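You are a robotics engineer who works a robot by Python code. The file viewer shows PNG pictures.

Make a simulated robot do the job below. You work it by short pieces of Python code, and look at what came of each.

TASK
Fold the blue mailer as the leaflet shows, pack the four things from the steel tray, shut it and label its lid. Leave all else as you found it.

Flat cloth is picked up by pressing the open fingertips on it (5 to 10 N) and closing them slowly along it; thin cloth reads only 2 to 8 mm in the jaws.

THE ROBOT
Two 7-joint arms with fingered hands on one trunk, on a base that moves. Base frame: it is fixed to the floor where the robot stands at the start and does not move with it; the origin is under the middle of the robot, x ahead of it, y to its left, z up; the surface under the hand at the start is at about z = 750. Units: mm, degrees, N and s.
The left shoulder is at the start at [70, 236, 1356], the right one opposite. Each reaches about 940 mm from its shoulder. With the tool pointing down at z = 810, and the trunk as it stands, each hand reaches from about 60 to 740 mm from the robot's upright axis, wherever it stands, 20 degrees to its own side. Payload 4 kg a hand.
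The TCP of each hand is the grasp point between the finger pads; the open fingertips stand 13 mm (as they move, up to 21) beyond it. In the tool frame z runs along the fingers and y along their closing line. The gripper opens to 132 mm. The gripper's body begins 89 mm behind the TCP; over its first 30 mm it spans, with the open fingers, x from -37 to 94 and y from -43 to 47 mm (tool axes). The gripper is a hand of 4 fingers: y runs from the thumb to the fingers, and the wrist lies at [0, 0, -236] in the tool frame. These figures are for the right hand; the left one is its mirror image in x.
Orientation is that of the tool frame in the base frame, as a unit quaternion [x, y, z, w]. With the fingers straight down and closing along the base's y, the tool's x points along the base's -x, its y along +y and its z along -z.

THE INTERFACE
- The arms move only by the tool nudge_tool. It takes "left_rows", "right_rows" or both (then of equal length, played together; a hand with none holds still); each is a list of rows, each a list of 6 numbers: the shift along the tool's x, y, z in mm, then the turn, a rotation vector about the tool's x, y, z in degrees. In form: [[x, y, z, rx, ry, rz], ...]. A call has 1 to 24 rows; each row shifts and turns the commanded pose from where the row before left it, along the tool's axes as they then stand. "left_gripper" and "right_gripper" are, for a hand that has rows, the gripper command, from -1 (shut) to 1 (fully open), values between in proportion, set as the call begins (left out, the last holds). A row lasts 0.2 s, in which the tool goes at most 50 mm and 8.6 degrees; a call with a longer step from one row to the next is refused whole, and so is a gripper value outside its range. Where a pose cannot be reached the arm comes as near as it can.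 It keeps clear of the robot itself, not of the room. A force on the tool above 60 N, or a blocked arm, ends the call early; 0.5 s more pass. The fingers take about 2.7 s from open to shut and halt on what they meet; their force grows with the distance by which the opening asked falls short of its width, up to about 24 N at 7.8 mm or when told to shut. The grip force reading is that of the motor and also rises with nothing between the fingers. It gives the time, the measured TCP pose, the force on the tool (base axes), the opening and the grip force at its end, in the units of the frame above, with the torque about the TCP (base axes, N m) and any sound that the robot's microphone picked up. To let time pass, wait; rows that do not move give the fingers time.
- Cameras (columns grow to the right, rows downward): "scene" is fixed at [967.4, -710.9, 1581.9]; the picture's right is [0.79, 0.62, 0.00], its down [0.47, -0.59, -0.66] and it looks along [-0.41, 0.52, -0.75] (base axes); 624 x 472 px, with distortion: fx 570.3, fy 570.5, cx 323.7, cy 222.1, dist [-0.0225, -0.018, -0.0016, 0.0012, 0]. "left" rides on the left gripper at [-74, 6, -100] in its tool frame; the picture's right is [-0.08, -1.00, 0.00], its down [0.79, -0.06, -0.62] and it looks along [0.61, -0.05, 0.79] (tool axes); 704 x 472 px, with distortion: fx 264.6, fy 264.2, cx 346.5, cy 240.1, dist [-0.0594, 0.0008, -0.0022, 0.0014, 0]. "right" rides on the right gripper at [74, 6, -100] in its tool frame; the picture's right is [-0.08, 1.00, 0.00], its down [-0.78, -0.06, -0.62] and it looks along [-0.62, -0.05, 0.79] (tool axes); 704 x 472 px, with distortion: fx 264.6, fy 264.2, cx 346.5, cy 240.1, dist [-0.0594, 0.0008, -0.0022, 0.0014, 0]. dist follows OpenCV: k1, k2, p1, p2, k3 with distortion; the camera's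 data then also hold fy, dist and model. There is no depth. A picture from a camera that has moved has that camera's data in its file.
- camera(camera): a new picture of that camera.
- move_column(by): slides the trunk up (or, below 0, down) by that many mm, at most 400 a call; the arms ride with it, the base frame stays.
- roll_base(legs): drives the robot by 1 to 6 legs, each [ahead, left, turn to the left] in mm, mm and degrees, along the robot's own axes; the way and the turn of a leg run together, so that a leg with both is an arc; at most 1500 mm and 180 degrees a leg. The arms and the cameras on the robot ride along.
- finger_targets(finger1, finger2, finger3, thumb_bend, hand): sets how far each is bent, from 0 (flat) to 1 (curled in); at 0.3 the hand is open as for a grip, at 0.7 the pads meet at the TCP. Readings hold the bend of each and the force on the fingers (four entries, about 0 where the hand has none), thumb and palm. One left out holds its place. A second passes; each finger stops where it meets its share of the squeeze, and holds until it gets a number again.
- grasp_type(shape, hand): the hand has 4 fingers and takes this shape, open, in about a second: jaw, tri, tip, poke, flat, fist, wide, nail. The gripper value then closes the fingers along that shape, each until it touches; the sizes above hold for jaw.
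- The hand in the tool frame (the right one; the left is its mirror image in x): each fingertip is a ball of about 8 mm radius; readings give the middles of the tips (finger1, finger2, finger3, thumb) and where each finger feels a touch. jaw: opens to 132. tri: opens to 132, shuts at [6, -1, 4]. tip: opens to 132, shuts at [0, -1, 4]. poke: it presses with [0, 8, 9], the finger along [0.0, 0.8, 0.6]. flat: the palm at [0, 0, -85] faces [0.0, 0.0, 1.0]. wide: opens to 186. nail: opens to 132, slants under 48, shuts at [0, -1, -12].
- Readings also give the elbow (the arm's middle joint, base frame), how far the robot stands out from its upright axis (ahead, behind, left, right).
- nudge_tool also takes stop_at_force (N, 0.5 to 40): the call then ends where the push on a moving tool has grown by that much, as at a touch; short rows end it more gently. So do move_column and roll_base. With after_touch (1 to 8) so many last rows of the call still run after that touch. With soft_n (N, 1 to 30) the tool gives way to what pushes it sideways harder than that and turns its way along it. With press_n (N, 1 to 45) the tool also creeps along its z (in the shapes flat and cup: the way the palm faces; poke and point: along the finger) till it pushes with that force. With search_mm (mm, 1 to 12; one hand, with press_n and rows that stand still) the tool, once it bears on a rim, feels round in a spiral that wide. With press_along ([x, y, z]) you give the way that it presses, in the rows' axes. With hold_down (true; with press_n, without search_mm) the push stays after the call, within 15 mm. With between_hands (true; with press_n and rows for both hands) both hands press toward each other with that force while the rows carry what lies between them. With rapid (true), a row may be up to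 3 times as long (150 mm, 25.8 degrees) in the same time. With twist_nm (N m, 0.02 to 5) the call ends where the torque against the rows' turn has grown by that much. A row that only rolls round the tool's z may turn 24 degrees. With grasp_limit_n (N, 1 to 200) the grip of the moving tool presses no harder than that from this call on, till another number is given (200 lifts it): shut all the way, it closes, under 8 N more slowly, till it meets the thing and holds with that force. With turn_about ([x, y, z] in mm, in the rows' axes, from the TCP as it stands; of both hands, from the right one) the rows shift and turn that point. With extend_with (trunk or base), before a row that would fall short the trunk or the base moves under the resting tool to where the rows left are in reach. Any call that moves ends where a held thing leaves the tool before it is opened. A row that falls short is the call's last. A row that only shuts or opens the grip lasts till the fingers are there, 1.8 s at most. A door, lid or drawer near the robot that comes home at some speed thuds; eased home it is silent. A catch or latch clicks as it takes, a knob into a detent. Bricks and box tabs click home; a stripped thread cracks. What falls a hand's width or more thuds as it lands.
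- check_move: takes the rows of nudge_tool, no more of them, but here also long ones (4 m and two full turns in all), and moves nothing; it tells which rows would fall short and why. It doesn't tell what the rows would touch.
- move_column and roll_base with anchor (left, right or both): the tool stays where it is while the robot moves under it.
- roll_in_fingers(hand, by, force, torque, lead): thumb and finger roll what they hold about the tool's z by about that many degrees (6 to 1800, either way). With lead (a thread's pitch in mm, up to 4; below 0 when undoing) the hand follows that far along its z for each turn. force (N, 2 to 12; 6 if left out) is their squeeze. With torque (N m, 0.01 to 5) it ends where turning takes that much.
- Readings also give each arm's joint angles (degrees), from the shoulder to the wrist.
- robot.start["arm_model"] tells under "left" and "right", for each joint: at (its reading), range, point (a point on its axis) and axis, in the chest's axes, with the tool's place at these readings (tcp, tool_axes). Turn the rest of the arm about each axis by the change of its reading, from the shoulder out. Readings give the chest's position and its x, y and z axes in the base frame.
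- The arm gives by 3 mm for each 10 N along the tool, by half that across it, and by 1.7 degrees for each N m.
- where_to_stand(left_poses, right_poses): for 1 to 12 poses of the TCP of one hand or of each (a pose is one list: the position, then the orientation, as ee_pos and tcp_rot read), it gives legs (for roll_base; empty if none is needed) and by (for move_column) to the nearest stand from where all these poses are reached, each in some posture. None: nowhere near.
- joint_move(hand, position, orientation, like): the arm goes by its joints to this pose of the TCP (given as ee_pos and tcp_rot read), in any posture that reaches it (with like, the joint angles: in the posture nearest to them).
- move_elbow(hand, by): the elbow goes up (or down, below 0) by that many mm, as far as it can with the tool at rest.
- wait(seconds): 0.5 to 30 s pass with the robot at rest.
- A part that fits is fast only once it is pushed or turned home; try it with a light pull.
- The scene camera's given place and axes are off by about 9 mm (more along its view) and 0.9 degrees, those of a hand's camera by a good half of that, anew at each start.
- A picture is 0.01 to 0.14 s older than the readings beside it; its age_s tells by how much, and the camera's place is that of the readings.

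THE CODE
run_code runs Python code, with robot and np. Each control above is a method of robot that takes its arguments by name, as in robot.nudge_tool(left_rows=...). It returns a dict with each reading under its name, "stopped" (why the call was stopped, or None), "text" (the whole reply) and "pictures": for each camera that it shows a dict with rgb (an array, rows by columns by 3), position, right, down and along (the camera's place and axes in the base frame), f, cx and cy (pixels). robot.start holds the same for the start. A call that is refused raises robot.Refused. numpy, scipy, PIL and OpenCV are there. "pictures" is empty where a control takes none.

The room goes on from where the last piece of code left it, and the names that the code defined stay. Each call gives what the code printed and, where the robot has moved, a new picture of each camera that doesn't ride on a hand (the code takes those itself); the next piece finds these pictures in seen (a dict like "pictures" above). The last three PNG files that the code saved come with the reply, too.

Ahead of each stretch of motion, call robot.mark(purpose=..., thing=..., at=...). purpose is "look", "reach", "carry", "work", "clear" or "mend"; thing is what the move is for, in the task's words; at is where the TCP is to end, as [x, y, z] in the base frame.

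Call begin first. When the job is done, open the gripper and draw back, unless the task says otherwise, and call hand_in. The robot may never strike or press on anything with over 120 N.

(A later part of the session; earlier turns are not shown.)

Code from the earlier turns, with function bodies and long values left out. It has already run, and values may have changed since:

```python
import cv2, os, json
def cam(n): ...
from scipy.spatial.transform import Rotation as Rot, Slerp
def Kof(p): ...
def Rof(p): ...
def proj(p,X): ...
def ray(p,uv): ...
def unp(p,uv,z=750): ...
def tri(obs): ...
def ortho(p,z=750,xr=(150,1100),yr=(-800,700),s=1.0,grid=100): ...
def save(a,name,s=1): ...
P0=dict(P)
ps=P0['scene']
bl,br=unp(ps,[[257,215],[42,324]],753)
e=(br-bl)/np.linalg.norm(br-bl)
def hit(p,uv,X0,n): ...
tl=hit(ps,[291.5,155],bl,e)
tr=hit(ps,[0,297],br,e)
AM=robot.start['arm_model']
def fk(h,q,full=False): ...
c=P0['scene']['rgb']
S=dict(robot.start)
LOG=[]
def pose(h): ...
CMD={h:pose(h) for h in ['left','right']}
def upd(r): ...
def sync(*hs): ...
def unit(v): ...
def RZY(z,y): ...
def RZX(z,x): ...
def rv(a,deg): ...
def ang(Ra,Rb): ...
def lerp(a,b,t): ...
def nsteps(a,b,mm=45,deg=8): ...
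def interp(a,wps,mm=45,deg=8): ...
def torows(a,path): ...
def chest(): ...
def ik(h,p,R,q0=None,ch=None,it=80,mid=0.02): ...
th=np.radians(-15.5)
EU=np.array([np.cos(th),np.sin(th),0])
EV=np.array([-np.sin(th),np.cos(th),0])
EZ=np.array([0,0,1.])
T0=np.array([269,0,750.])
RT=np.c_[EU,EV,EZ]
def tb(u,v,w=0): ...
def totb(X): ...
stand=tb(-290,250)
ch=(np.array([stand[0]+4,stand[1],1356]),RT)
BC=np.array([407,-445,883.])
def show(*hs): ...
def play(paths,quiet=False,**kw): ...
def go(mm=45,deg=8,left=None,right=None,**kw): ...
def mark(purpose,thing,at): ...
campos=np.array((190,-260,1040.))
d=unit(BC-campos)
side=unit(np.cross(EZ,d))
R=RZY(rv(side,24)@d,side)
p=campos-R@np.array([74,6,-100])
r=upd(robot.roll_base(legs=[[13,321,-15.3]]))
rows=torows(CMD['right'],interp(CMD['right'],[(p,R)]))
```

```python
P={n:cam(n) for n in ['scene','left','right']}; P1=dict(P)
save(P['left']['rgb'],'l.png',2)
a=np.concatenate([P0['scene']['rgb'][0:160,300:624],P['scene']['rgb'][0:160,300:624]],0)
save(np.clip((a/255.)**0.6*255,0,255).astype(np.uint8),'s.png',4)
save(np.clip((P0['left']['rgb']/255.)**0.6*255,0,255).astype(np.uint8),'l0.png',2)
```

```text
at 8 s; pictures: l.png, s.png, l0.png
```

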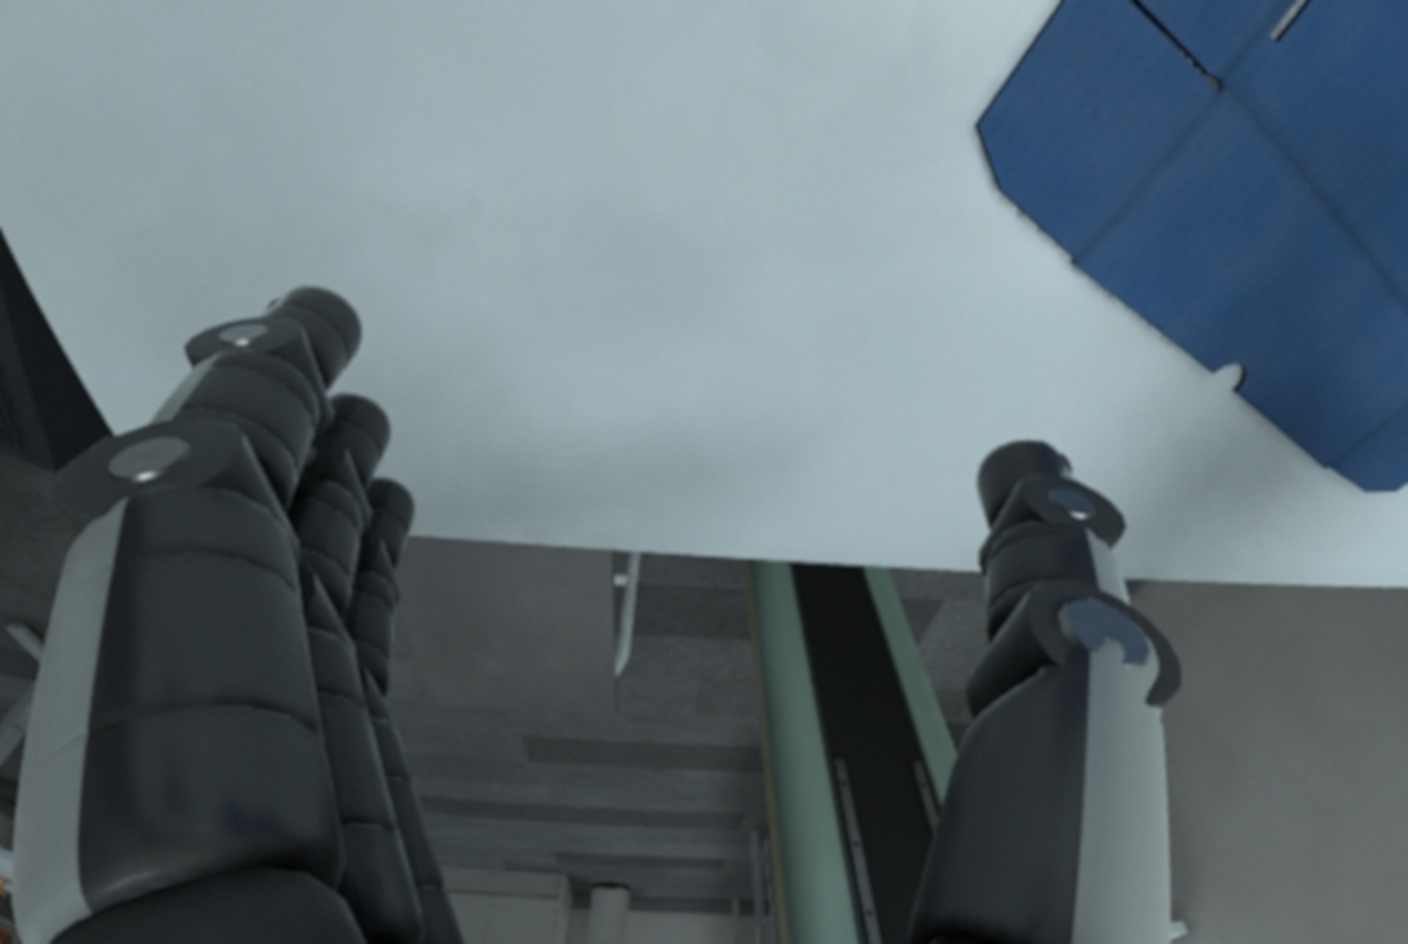

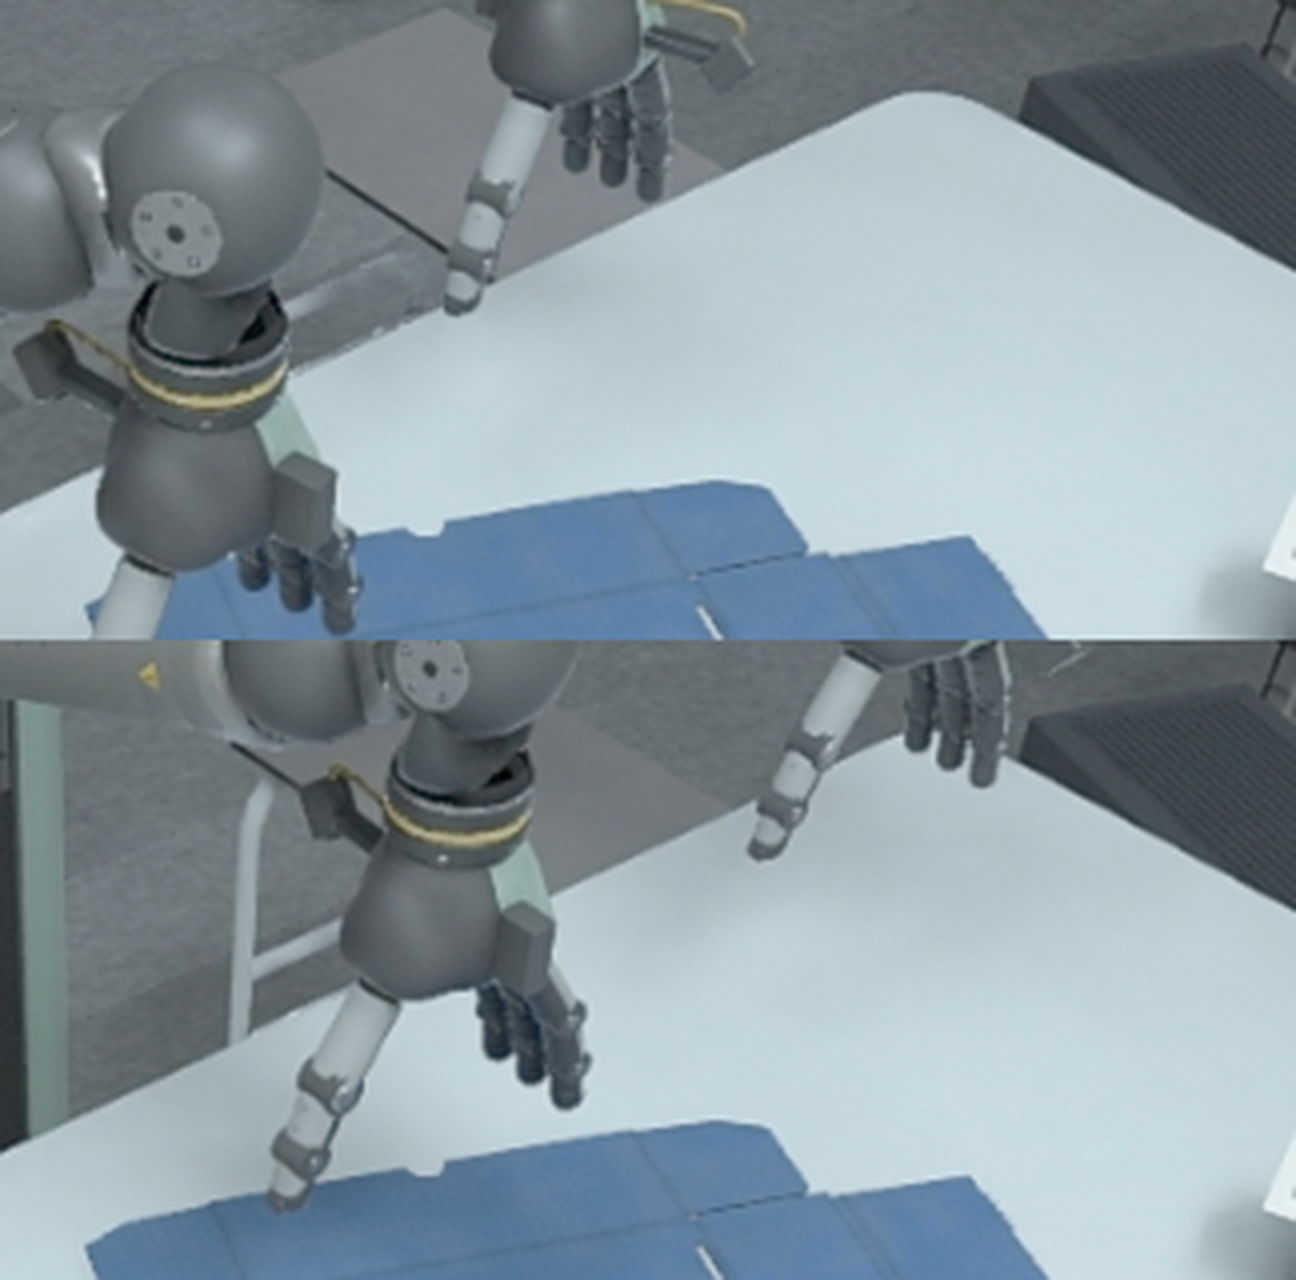

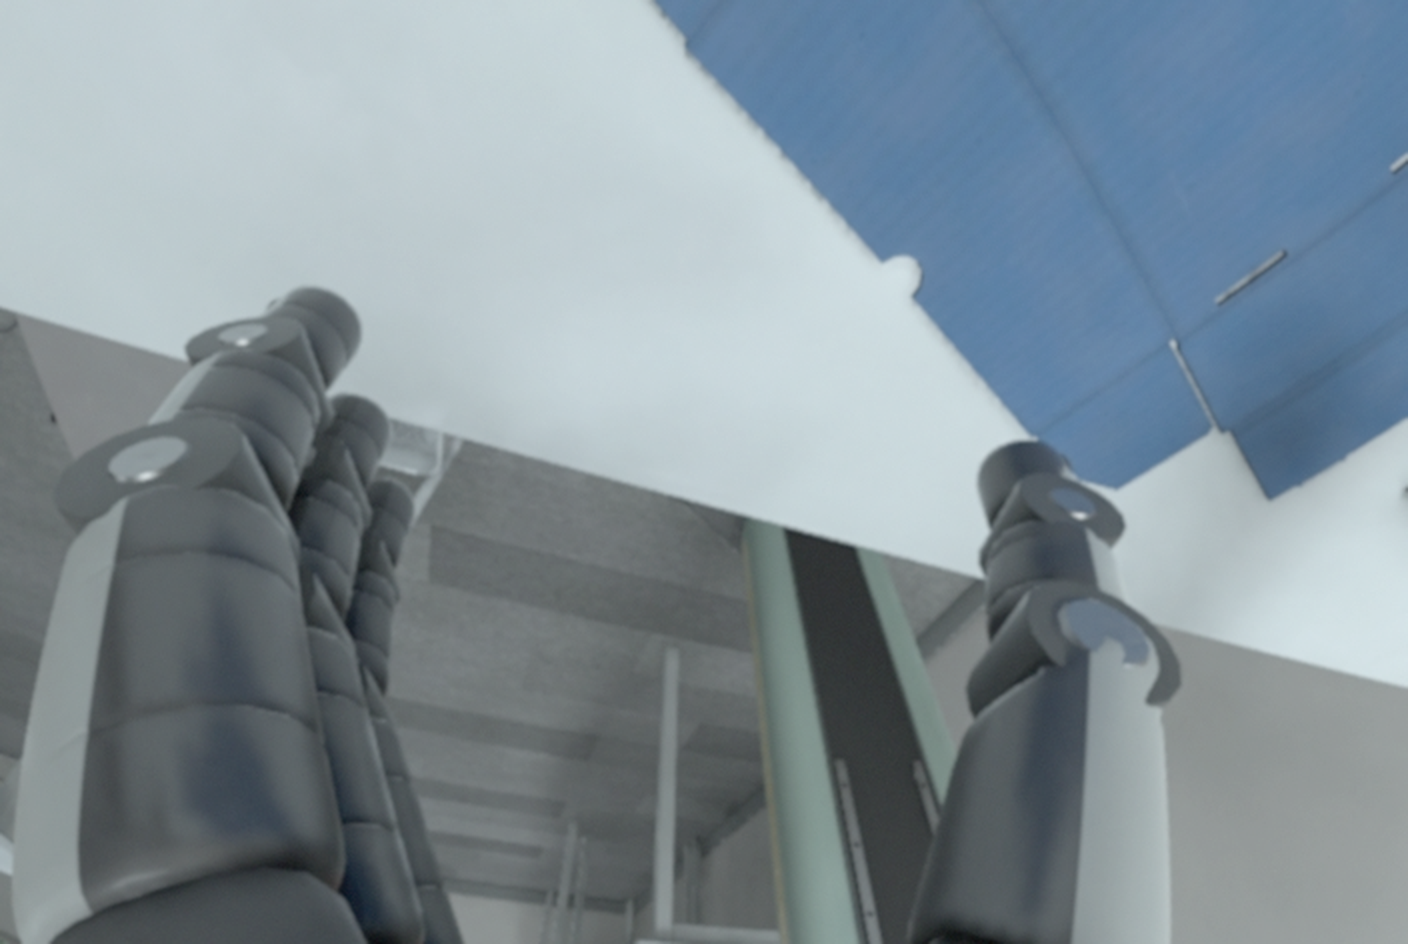

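```python
mark('look','leaflet',p)
r=go(right=[(p,R)]); show('right')
PL=cam('right'); save(PL['rgb'][::-1,::-1],'leaf.png',2)
```

```text
>> ["right joints allow a turn about the tool's z of: [340.0, -10.0]", 'stops so far: 1']
right tb [ 103.9 -327.8  255.9] dcmd [ 4.8 -0.3  0.9] 0.2 F [0.8 0.1 0.1] w 131.7 ff [0.0, 0.0, 0.0, 0.0, 0.0, 0.0] q [  17.  -12.   63.  129.   20.  -98. -150.]
stopped None t 10.8
at 11 s; pictures: scene, leaf.png
```

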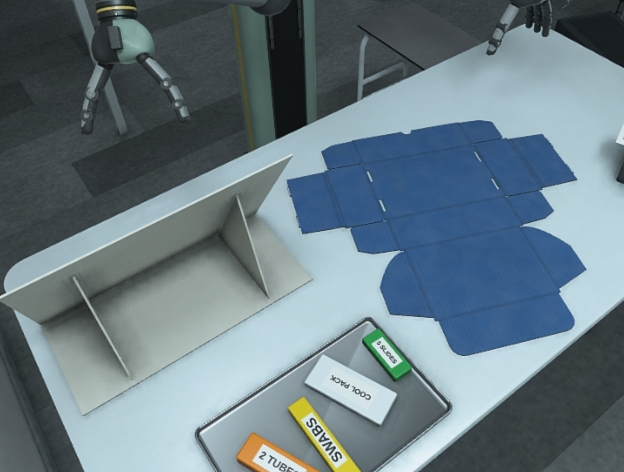

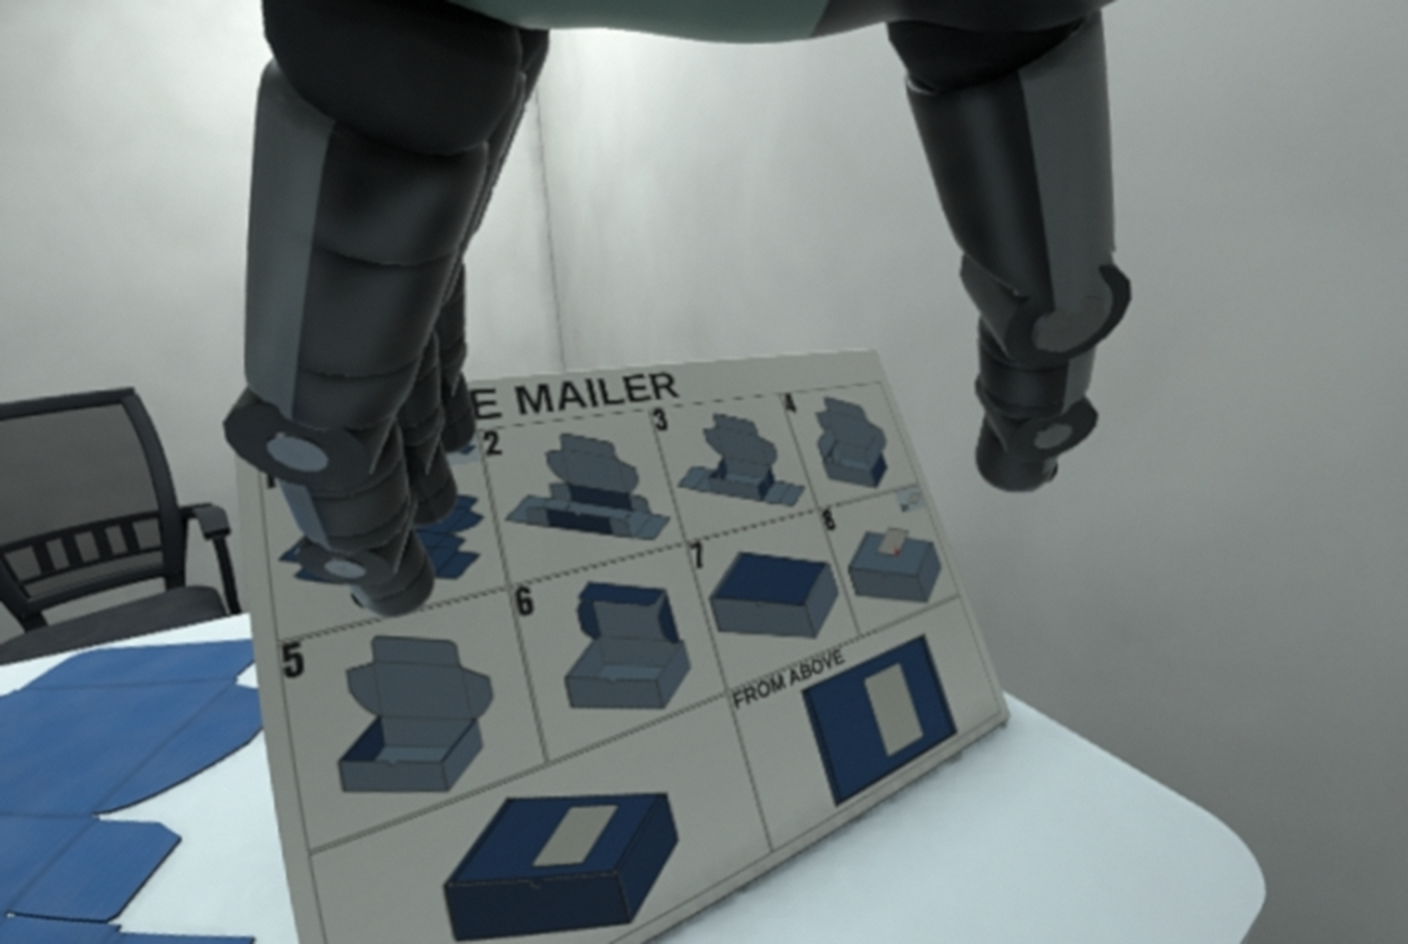

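```python
def avg(n,k=4):
    ps=[cam(n) for _ in range(k)]; p=dict(ps[-1]); p['rgb']=np.mean([q['rgb'].astype(float) for q in ps],0).round().astype(np.uint8); return p
def rectify(p,O,ex,ey,xr,yr,s):
    xs=np.arange(xr[0],xr[1],1/s); ys=np.arange(yr[0],yr[1],1/s); XX,YY=np.meshgrid(xs,ys)
    X=O+XX.reshape(-1,1)*ex+YY.reshape(-1,1)*ey
    uv=proj(p,X).astype(np.float32)
    return cv2.remap(p['rgb'],uv[:,0].reshape(XX.shape),uv[:,1].reshape(XX.shape),cv2.INTER_CUBIC)
PL=avg('right')
mark('reach','blue mailer',pose('right')[0])
r=upd(robot.grasp_type(shape='nail',hand='right')); print(S['right_fingertips'],S['right_grip_width'],S['right_bend'])
PL2=avg('right')
O=tl+np.array([-10,-15,0]); ex=unit(tr-tl); ey=unit(bl-tl)
for i,q in enumerate([PL,PL2]):
    a=rectify(q,O,ex,ey,(-30,450),(-30,320),3); save(np.clip(a*1.6,0,255).astype(np.uint8),f'leaf{i}.png')
save(PL2['rgb'][::-1,::-1],'leafb.png',2)
```

```text
[[23.5, 99.9, -10.2], [0.2, 74.2, 4.5], [-22.6, 100.3, -9.4], [0.1, -76.2, 3.4]] 131.8 [0.04, 0.3, 0.04, 0.27]
at 12 s; pictures: scene, leaf0.png, leaf1.png, leafb.png
```

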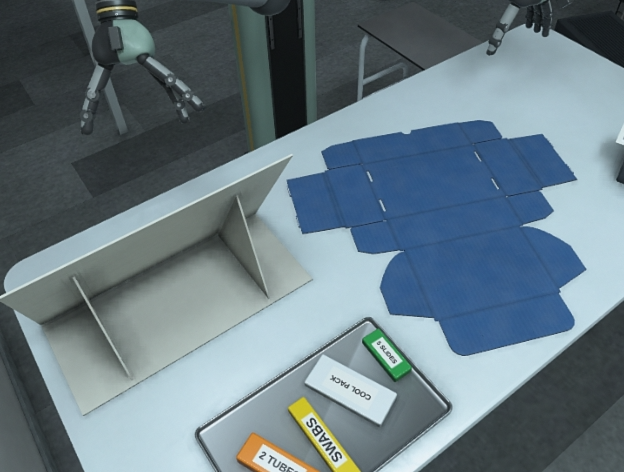

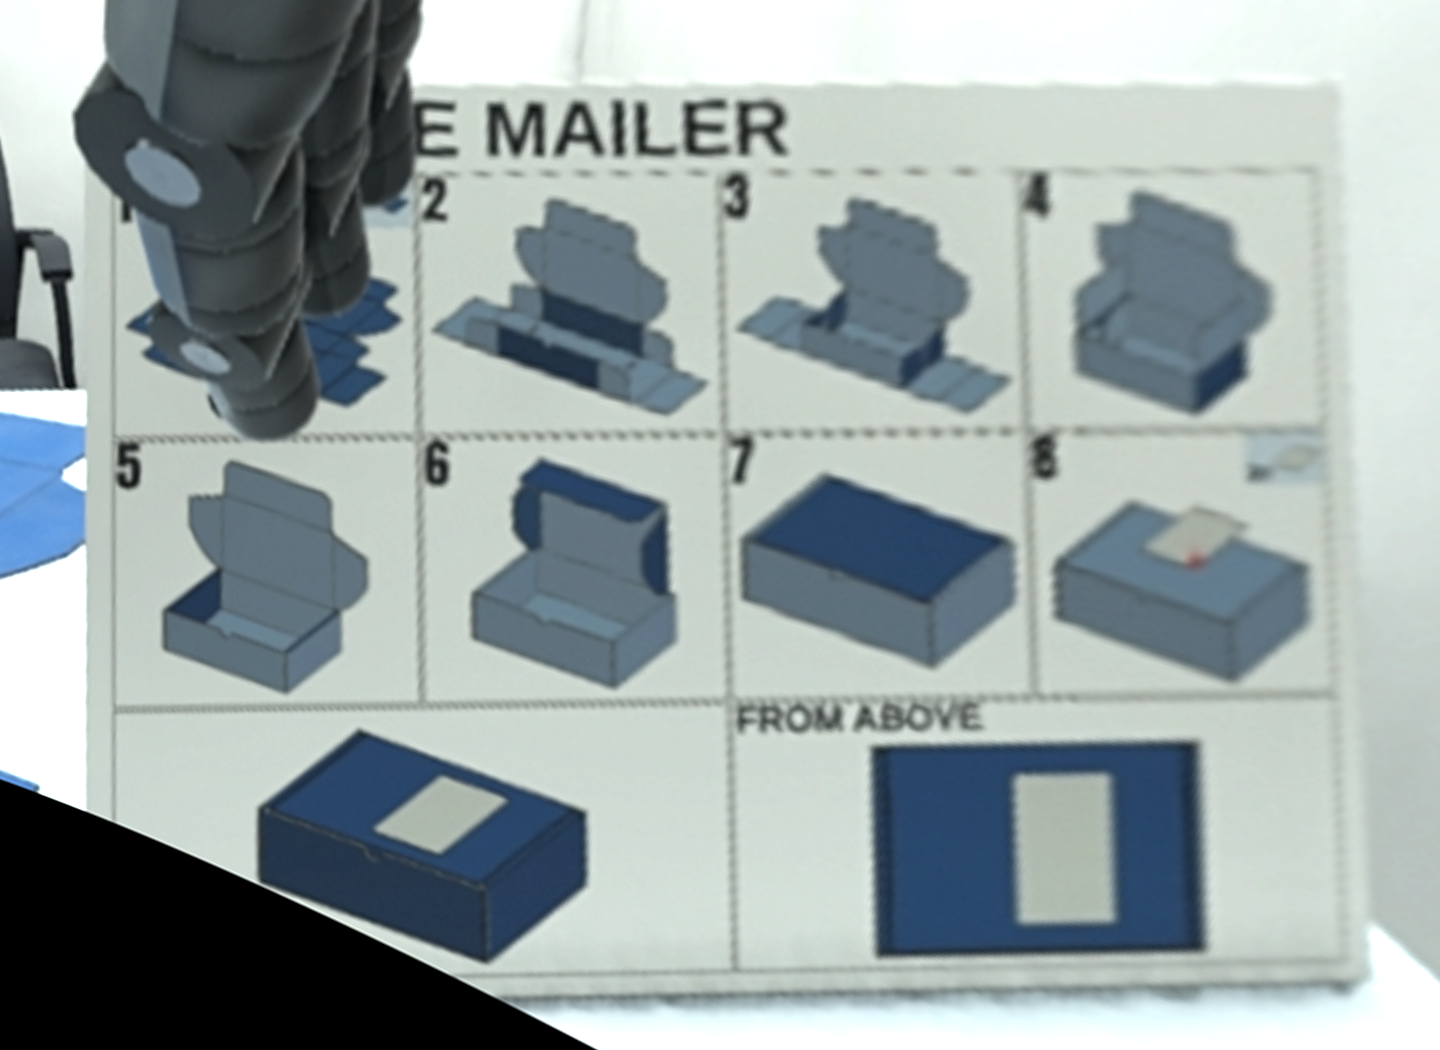

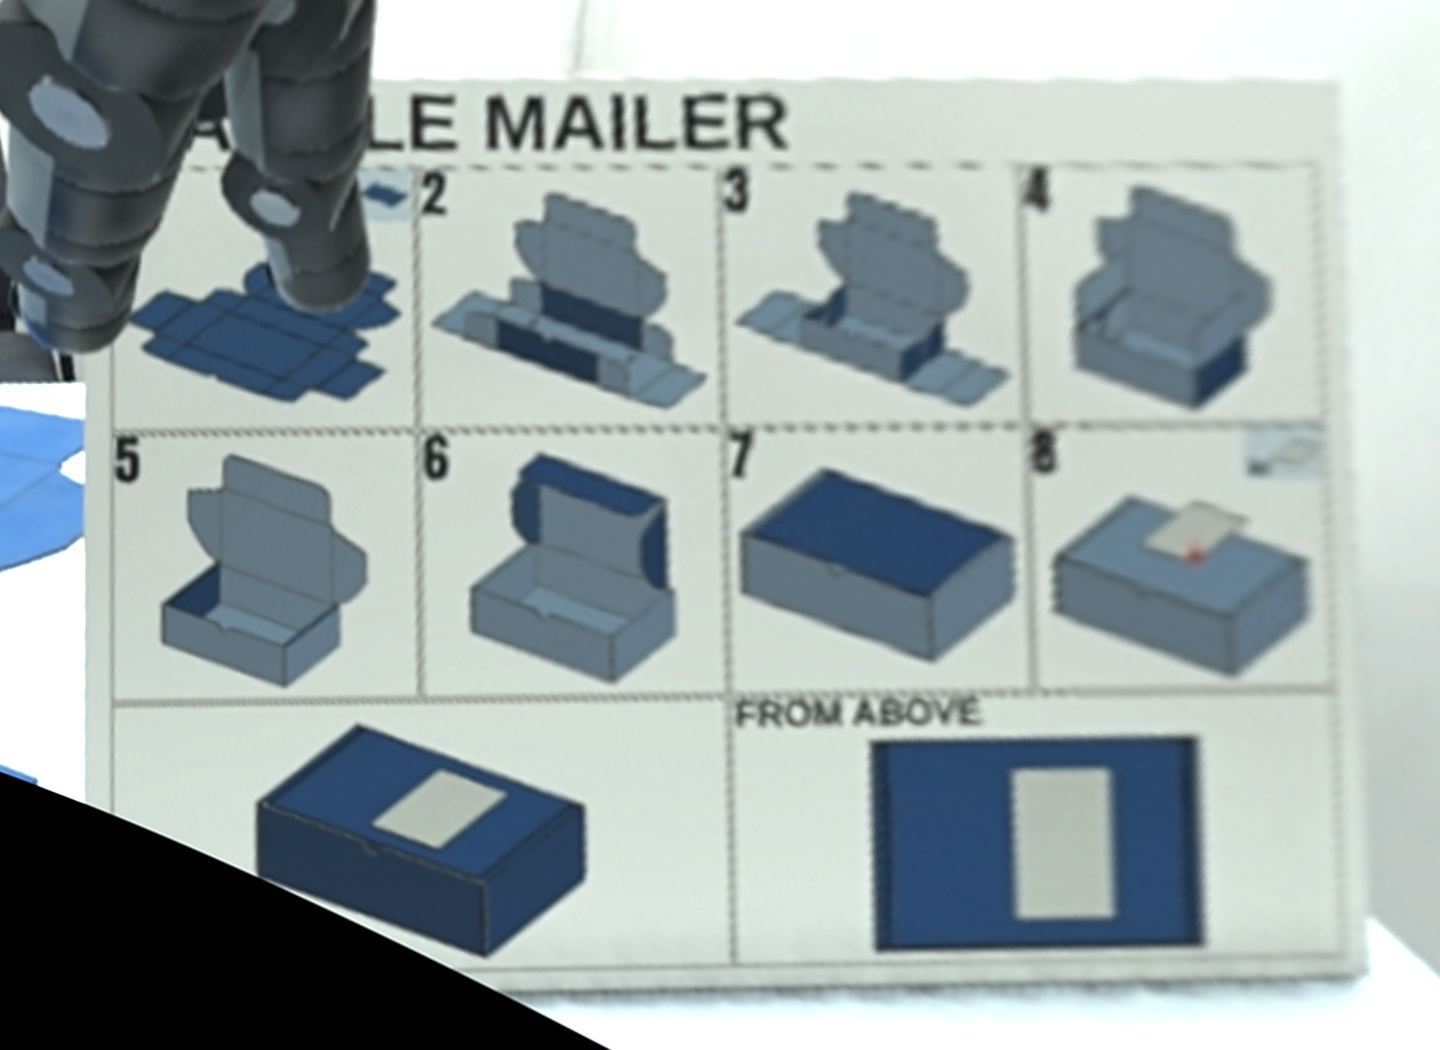

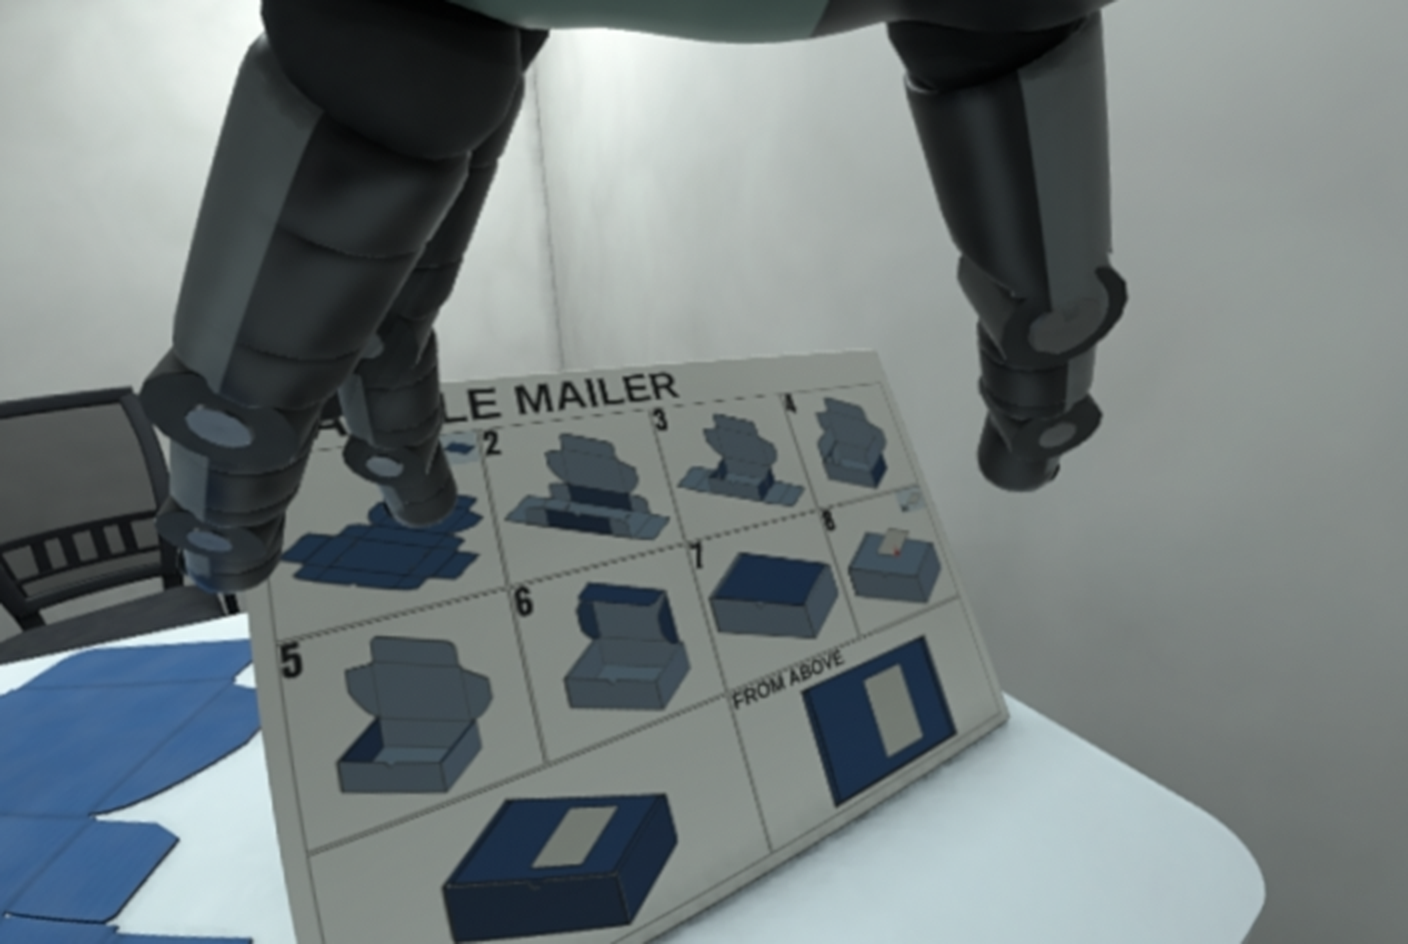

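```python
PS=avg('scene',8); PS_flat=PS
def boxview(p,O,a,z=None,ur=(-200,440),vr=(-340,340),s=2,grid=50,gain=1.5):
    eu=np.array([np.cos(np.radians(a)),np.sin(np.radians(a)),0]); ev=np.array([-eu[1],eu[0],0])
    im=rectify(p,np.array(O,float),-ev,-eu,(-vr[1],-vr[0]),(-ur[1],-ur[0]),s)
    im=np.ascontiguousarray(np.clip(im*gain,0,255).astype(np.uint8))
    if grid:
        for u in range(int(np.ceil(ur[0]/grid))*grid,int(ur[1]),grid):
            for v in range(int(np.ceil(vr[0]/grid))*grid,int(vr[1]),grid):
                cv2.drawMarker(im,(int(round((vr[1]-v)*s)),int(round((ur[1]-u)*s))),(255,255,0),0,5,1)
            cv2.putText(im,str(u),(2,int((ur[1]-u)*s)),0,0.45,(255,0,0),1)
        for v in range(int(np.ceil(vr[0]/grid))*grid,int(vr[1]),grid): cv2.putText(im,str(v),(int((vr[1]-v)*s),12),0,0.45,(255,0,0),1)
    return im
save(boxview(PS,[619,89,752],-37.5),'b_s.png')
save(boxview(P1['right'],[608,73,752],-37.5),'b_r.png')
save(P1['right']['rgb'],'r.png',2)
```

```text
at 12 s; pictures: b_s.png, b_r.png, r.png
```

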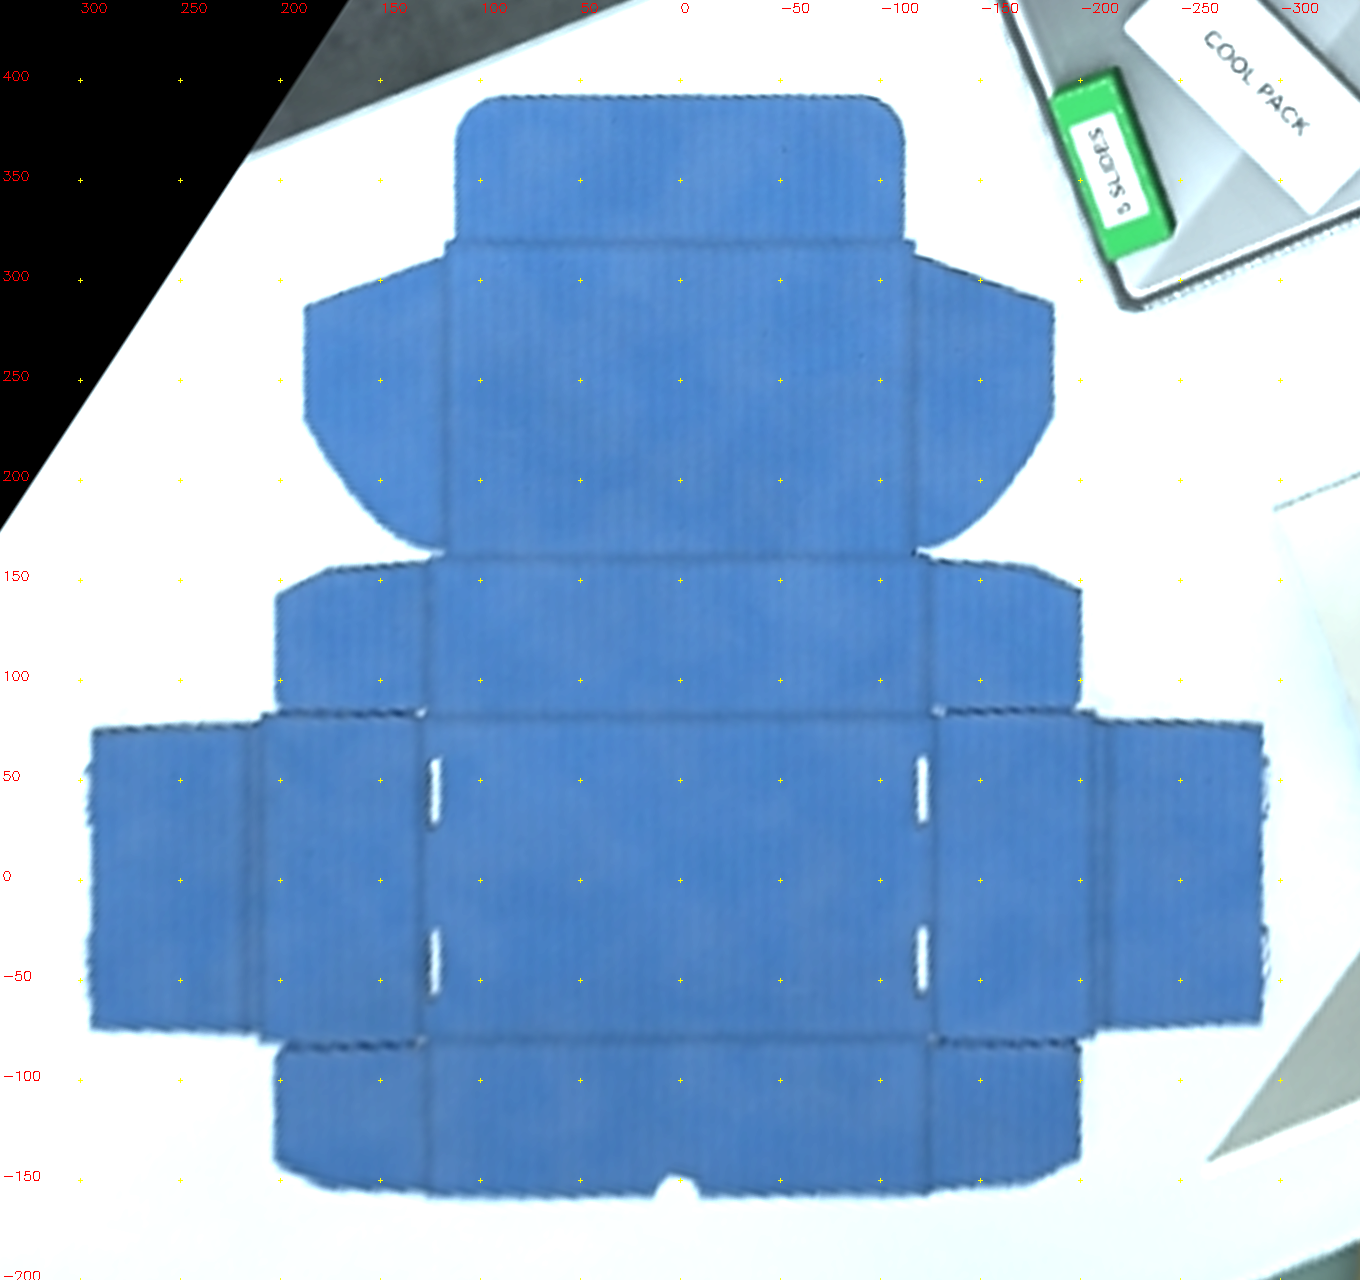

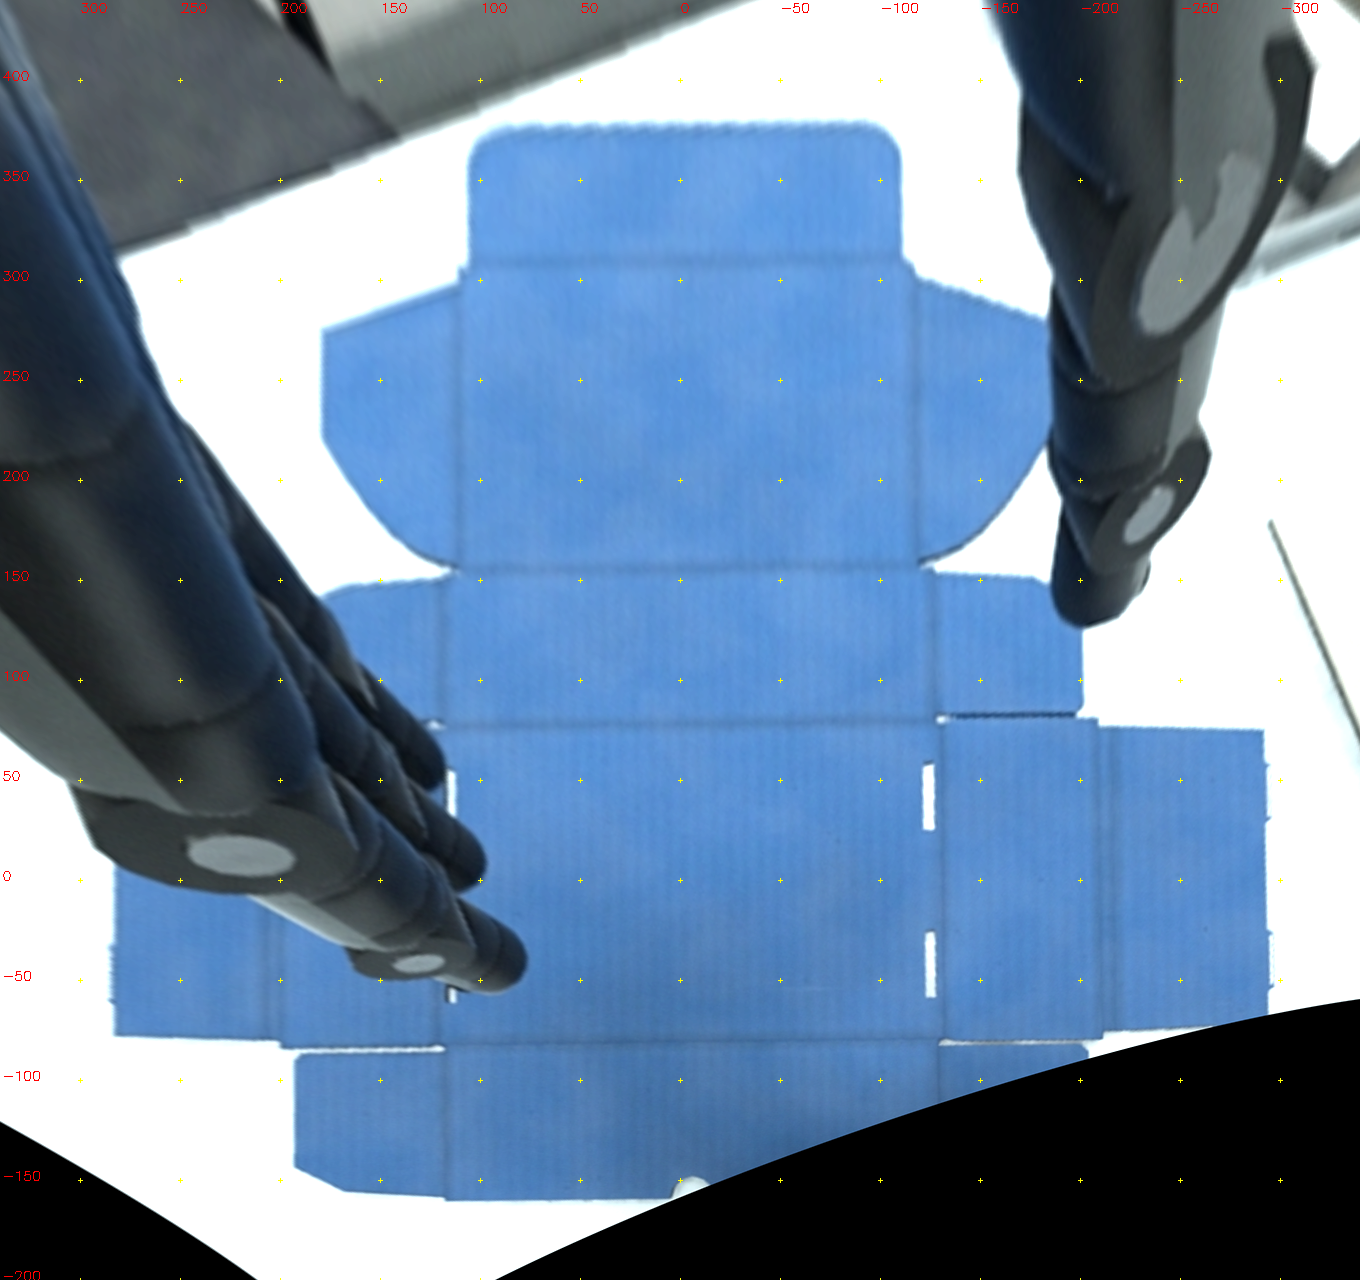

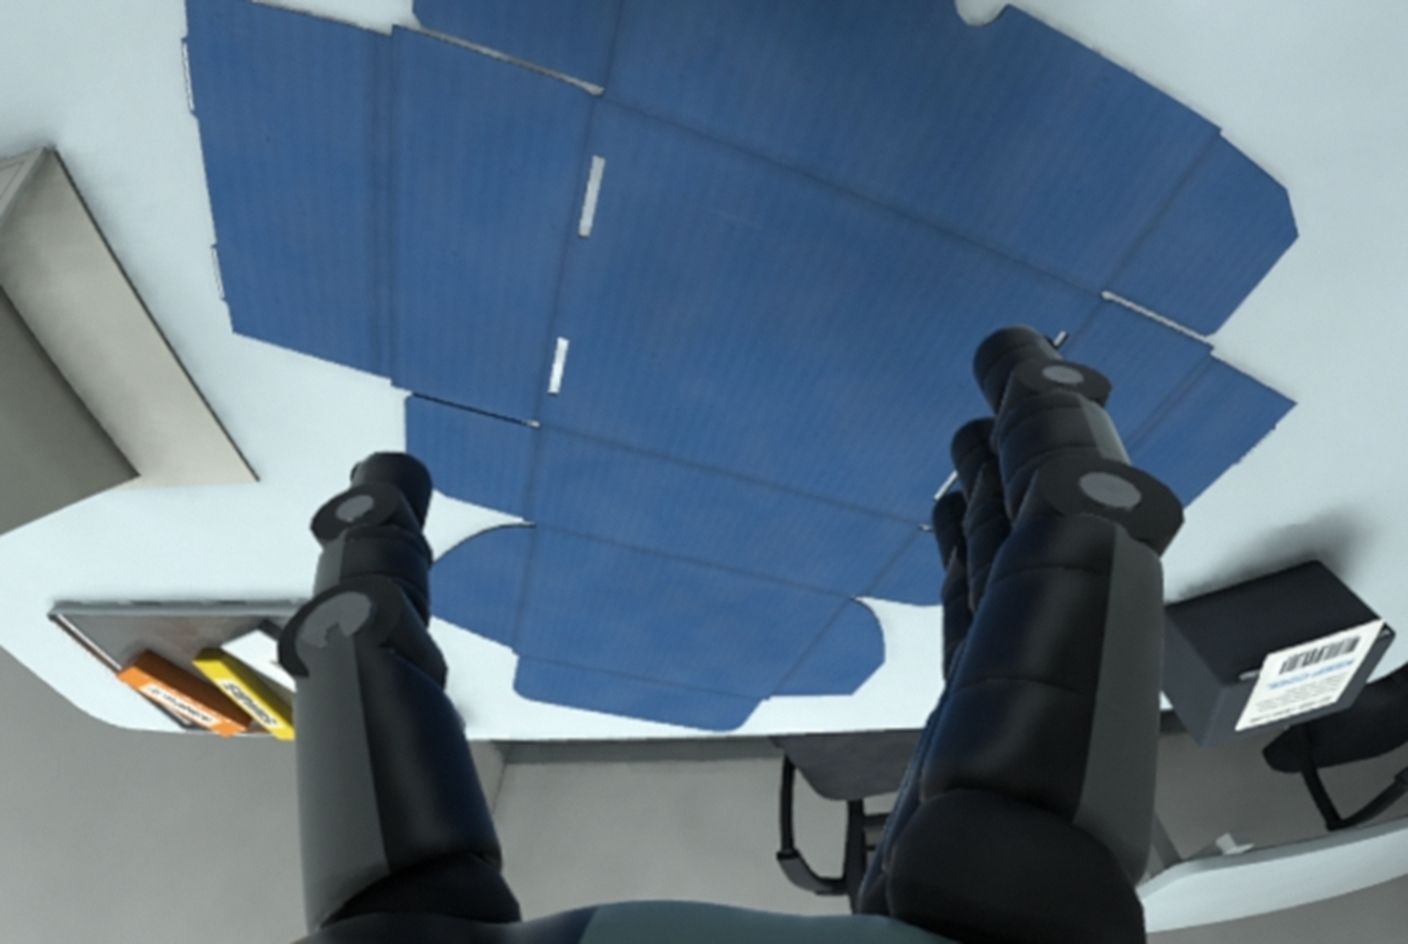

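```python
from scipy.optimize import least_squares
from scipy.ndimage import map_coordinates, gaussian_filter
# half outline segments (u,v) for v>0 ; each segment gets its own free normal offsets at both ends
SEG=[((-159,20),(-159,120)),((-156.6,132),(-154.7,172)),((-152,181),(-143,198)),((-136,201),(-90,201)),((-77.7,220),(-74.8,288)),
     ((-22,292.5),(22,292.5)),((74.8,288),(77.7,220)),((90,201),(136,201)),((143,198),(152,181)),((155.2,172),(158,140)),
     ((236,187),(282,187)),((289,182),(309,124)),((325,112),(368,112)),((391,88),(391,5))]
def segpts(n=7):
    out=[]
    for i,(a,b) in enumerate(SEG):
        a=np.array(a,float); b=np.array(b,float); t=unit(b-a); nn=np.array([-t[1],t[0]])
        for s in np.linspace(0,1,n):
            for sg in (1,-1):
                q=a+(b-a)*s; out.append((i,q[0],q[1]*sg,nn[0],nn[1]*sg))
    return np.array(out)
SP=segpts()
def corr(p,c):
    q=dict(p); Rm=Rof(p); R2=Rot.from_rotvec(np.radians(c[3:6])).as_matrix()@Rm
    q['position']=p['position']+Rm.T@c[:3]; q['right'],q['down'],q['along']=R2; return q
def b2w(B,uv):
    a=np.radians(B[3]); eu=np.array([np.cos(a),np.sin(a),0]); ev=np.array([-eu[1],eu[0],0])
    return np.array(B[:3])+uv[:,:1]*eu+uv[:,1:2]*ev
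def edges(p,B,off,rng=6):
    im=p['rgb'].astype(float); g=im[:,:,0]
    q=SP[:,1:3]+SP[:,3:5]*off[SP[:,0].astype(int)][:,None]
    a=proj(p,b2w(B,q)); b=proj(p,b2w(B,q+SP[:,3:5])); c=proj(p,b2w(B,q+SP[:,[4,3]]*[1,-1]))
    res=[]
    for k in range(len(SP)):
        if not(8<a[k,0]<im.shape[1]-8 and 8<a[k,1]<im.shape[0]-8): continue
        t=unit(c[k]-a[k]); n=np.array([-t[1],t[0]]); n*=np.sign(n@(b[k]-a[k]))
        s=np.arange(-rng,rng+.01,.25); pts=a[k]+s[:,None]*n
        pr=np.mean([[map_coordinates(im[:,:,ch],[(pts+j*t)[:,1],(pts+j*t)[:,0]],order=1) for ch in range(3)] for j in (-1.5,0,1.5)],0)
        i0=pr[:,:4].mean(1); i1=pr[:,-4:].mean(1)
        if not(i0[2]>1.8*i0[0] and i0[2]>80 and i1[0]>110): continue
        lv=(i0[0]+i1[0])/2; j=np.where((pr[0,:-1]<lv)&(pr[0,1:]>=lv))[0]
        if len(j)!=1: continue
        j=j[0]; s0=s[j]+.25*(lv-pr[0,j])/(pr[0,j+1]-pr[0,j])
        res.append((k,*(a[k]+s0*n),*n))
    return np.array(res)
views=[('scene',PS_flat),('right',P0['right']),('right',P1['right']),('right',PL2),('left',P0['left']),('left',P1['left'])]
init={'scene':[619,89,752,-37.5],'right':[606,75,752,-37.2],'left':[603,70,752,-37.2]}
CC={n:np.zeros(6) for n in init}; off=np.zeros(len(SEG)); B=np.array([606,75,751.5,-37.3])
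for it in range(4):
    E=[edges(corr(p,CC[n]),init[n] if it==0 else B,off,rng=7 if it<2 else 4) for n,p in views]
    def f(x):
        Bx=x[:4]; cc={'scene':x[4:10],'right':x[10:16],'left':x[16:22]}; o=x[22:22+len(SEG)]; bias=x[-3:]
        r=[]
        for (n,p),e in zip(views,E):
            if len(e)==0: continue
            k=e[:,0].astype(int); q=SP[k,1:3]+SP[k,3:5]*o[SP[k,0].astype(int)][:,None]
            r.append((((proj(corr(p,cc[n]),b2w(Bx,q))-e[:,1:3])*e[:,3:5]).sum(1)+bias[['scene','right','left'].index(n)])/0.6)
        r+= [cc['scene']/np.array([5,5,8,.55,.55,.55]),cc['right']/np.array([3,3,4,.33,.33,.33]),cc['left']/np.array([3,3,4,.33,.33,.33]),o/5,[(Bx[2]-751.5)/4],bias/0.3]
        return np.concatenate(r)
    sol=least_squares(f,np.r_[B,CC['scene'],CC['right'],CC['left'],off,0,0,0],loss='soft_l1')
    x=sol.x; B=x[:4]; CC={'scene':x[4:10],'right':x[10:16],'left':x[16:22]}; off=x[22:22+len(SEG)]
    print([len(e) for e in E],np.std(sol.fun),B,x[-3:])
with np.printoptions(precision=2): print(CC,off, np.sqrt(np.diag(np.linalg.inv(sol.jac.T@sol.jac)))[:22])
print(totb(B[:3]))
```

```text
[193, 93, 107, 42, 28, 35] 0.6885934477757313 [601.6  80.9 756.6 -36.8] [ 0.4  0.  -0.3]
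[191, 96, 120, 39, 27, 46] 0.5852431885130119 [601.3  82.  757.9 -36.9] [ 0.4  0.1 -0.7]
[192, 100, 124, 44, 31, 41] 0.5272545821684039 [601.2  82.3 758.4 -36.9] [ 0.4  0.2 -0.3]
[192, 100, 124, 44, 31, 43] 0.5280923460610284 [601.2  82.3 758.5 -36.9] [ 0.4  0.2 -0.4]
{'scene': array([ -1.46, -11.95,  10.21,   0.13,   0.72,   0.24]), 'right': array([10.44, -2.26, -8.8 ,  0.38,  0.04,  0.06]), 'left': array([-4.33, -1.39,  8.18,  0.45,  0.16,  0.2 ])} [-2.62 -3.12 -4.07 -3.21 -2.32 -4.68 -0.16 -2.88 -2.2  -1.87 -2.87 -4.29 -1.67 -4.35] [1.97 1.88 2.63 0.09 1.86 2.91 2.14 0.08 0.1  0.08 1.77 1.96 1.71 0.06 0.08 0.06 1.42 1.74 2.66 0.37 0.16 0.13]
[298.2 168.1   8.5]
at 12 s; pictures: none, as the robot has not moved
```

```python
def tips(h,st=None):
    st=st or S; p=np.array(st[h+'_ee_pos']); R=Rot.from_quat(st[h+'_tcp_rot']).as_matrix(); return p+np.array(st[h+'_fingertips'])@R.T
def drawtips(p,T,box,s,r=8,gam=0.6,col=(255,255,0)):
    x0,y0,x1,y1=box; im=cv2.resize(((p['rgb'][y0:y1,x0:x1]/255.)**gam*255).astype(np.uint8),None,fx=s,fy=s,interpolation=cv2.INTER_CUBIC)
    for X in T:
        d=unit(X-p['position']); a=unit(np.cross(d,[0.3,0.2,1])); b=np.cross(d,a); t=np.linspace(0,2*np.pi,24)
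        uv=(proj(p,X+r*(np.cos(t)[:,None]*a+np.sin(t)[:,None]*b))-[x0,y0]+.5)*s-.5
        for q in uv: cv2.circle(im,(int(round(q[0])),int(round(q[1]))),1,col,-1)
    return im
a=drawtips(P0['right'],tips('right',robot.start),(130,130,620,330),3); b=drawtips(P0['left'],tips('left',robot.start),(90,120,580,320),3)
save(np.concatenate([a,b]),'t1.png')
T=np.r_[tips('right',robot.start),tips('left',robot.start)]
save(drawtips(P0['scene'],T,(300,10,490,215),6),'t2.png')
T=np.r_[tips('right',LOG[0]),tips('left',LOG[0])]
a=drawtips(P1['scene'],T,(350,0,570,150),5); b=drawtips(PS_flat,tips('right'),(20,30,240,150),5)
save(np.concatenate([a,b]),'t3.png')
```

```text
at 12 s; pictures: t1.png, t2.png, t3.png
```

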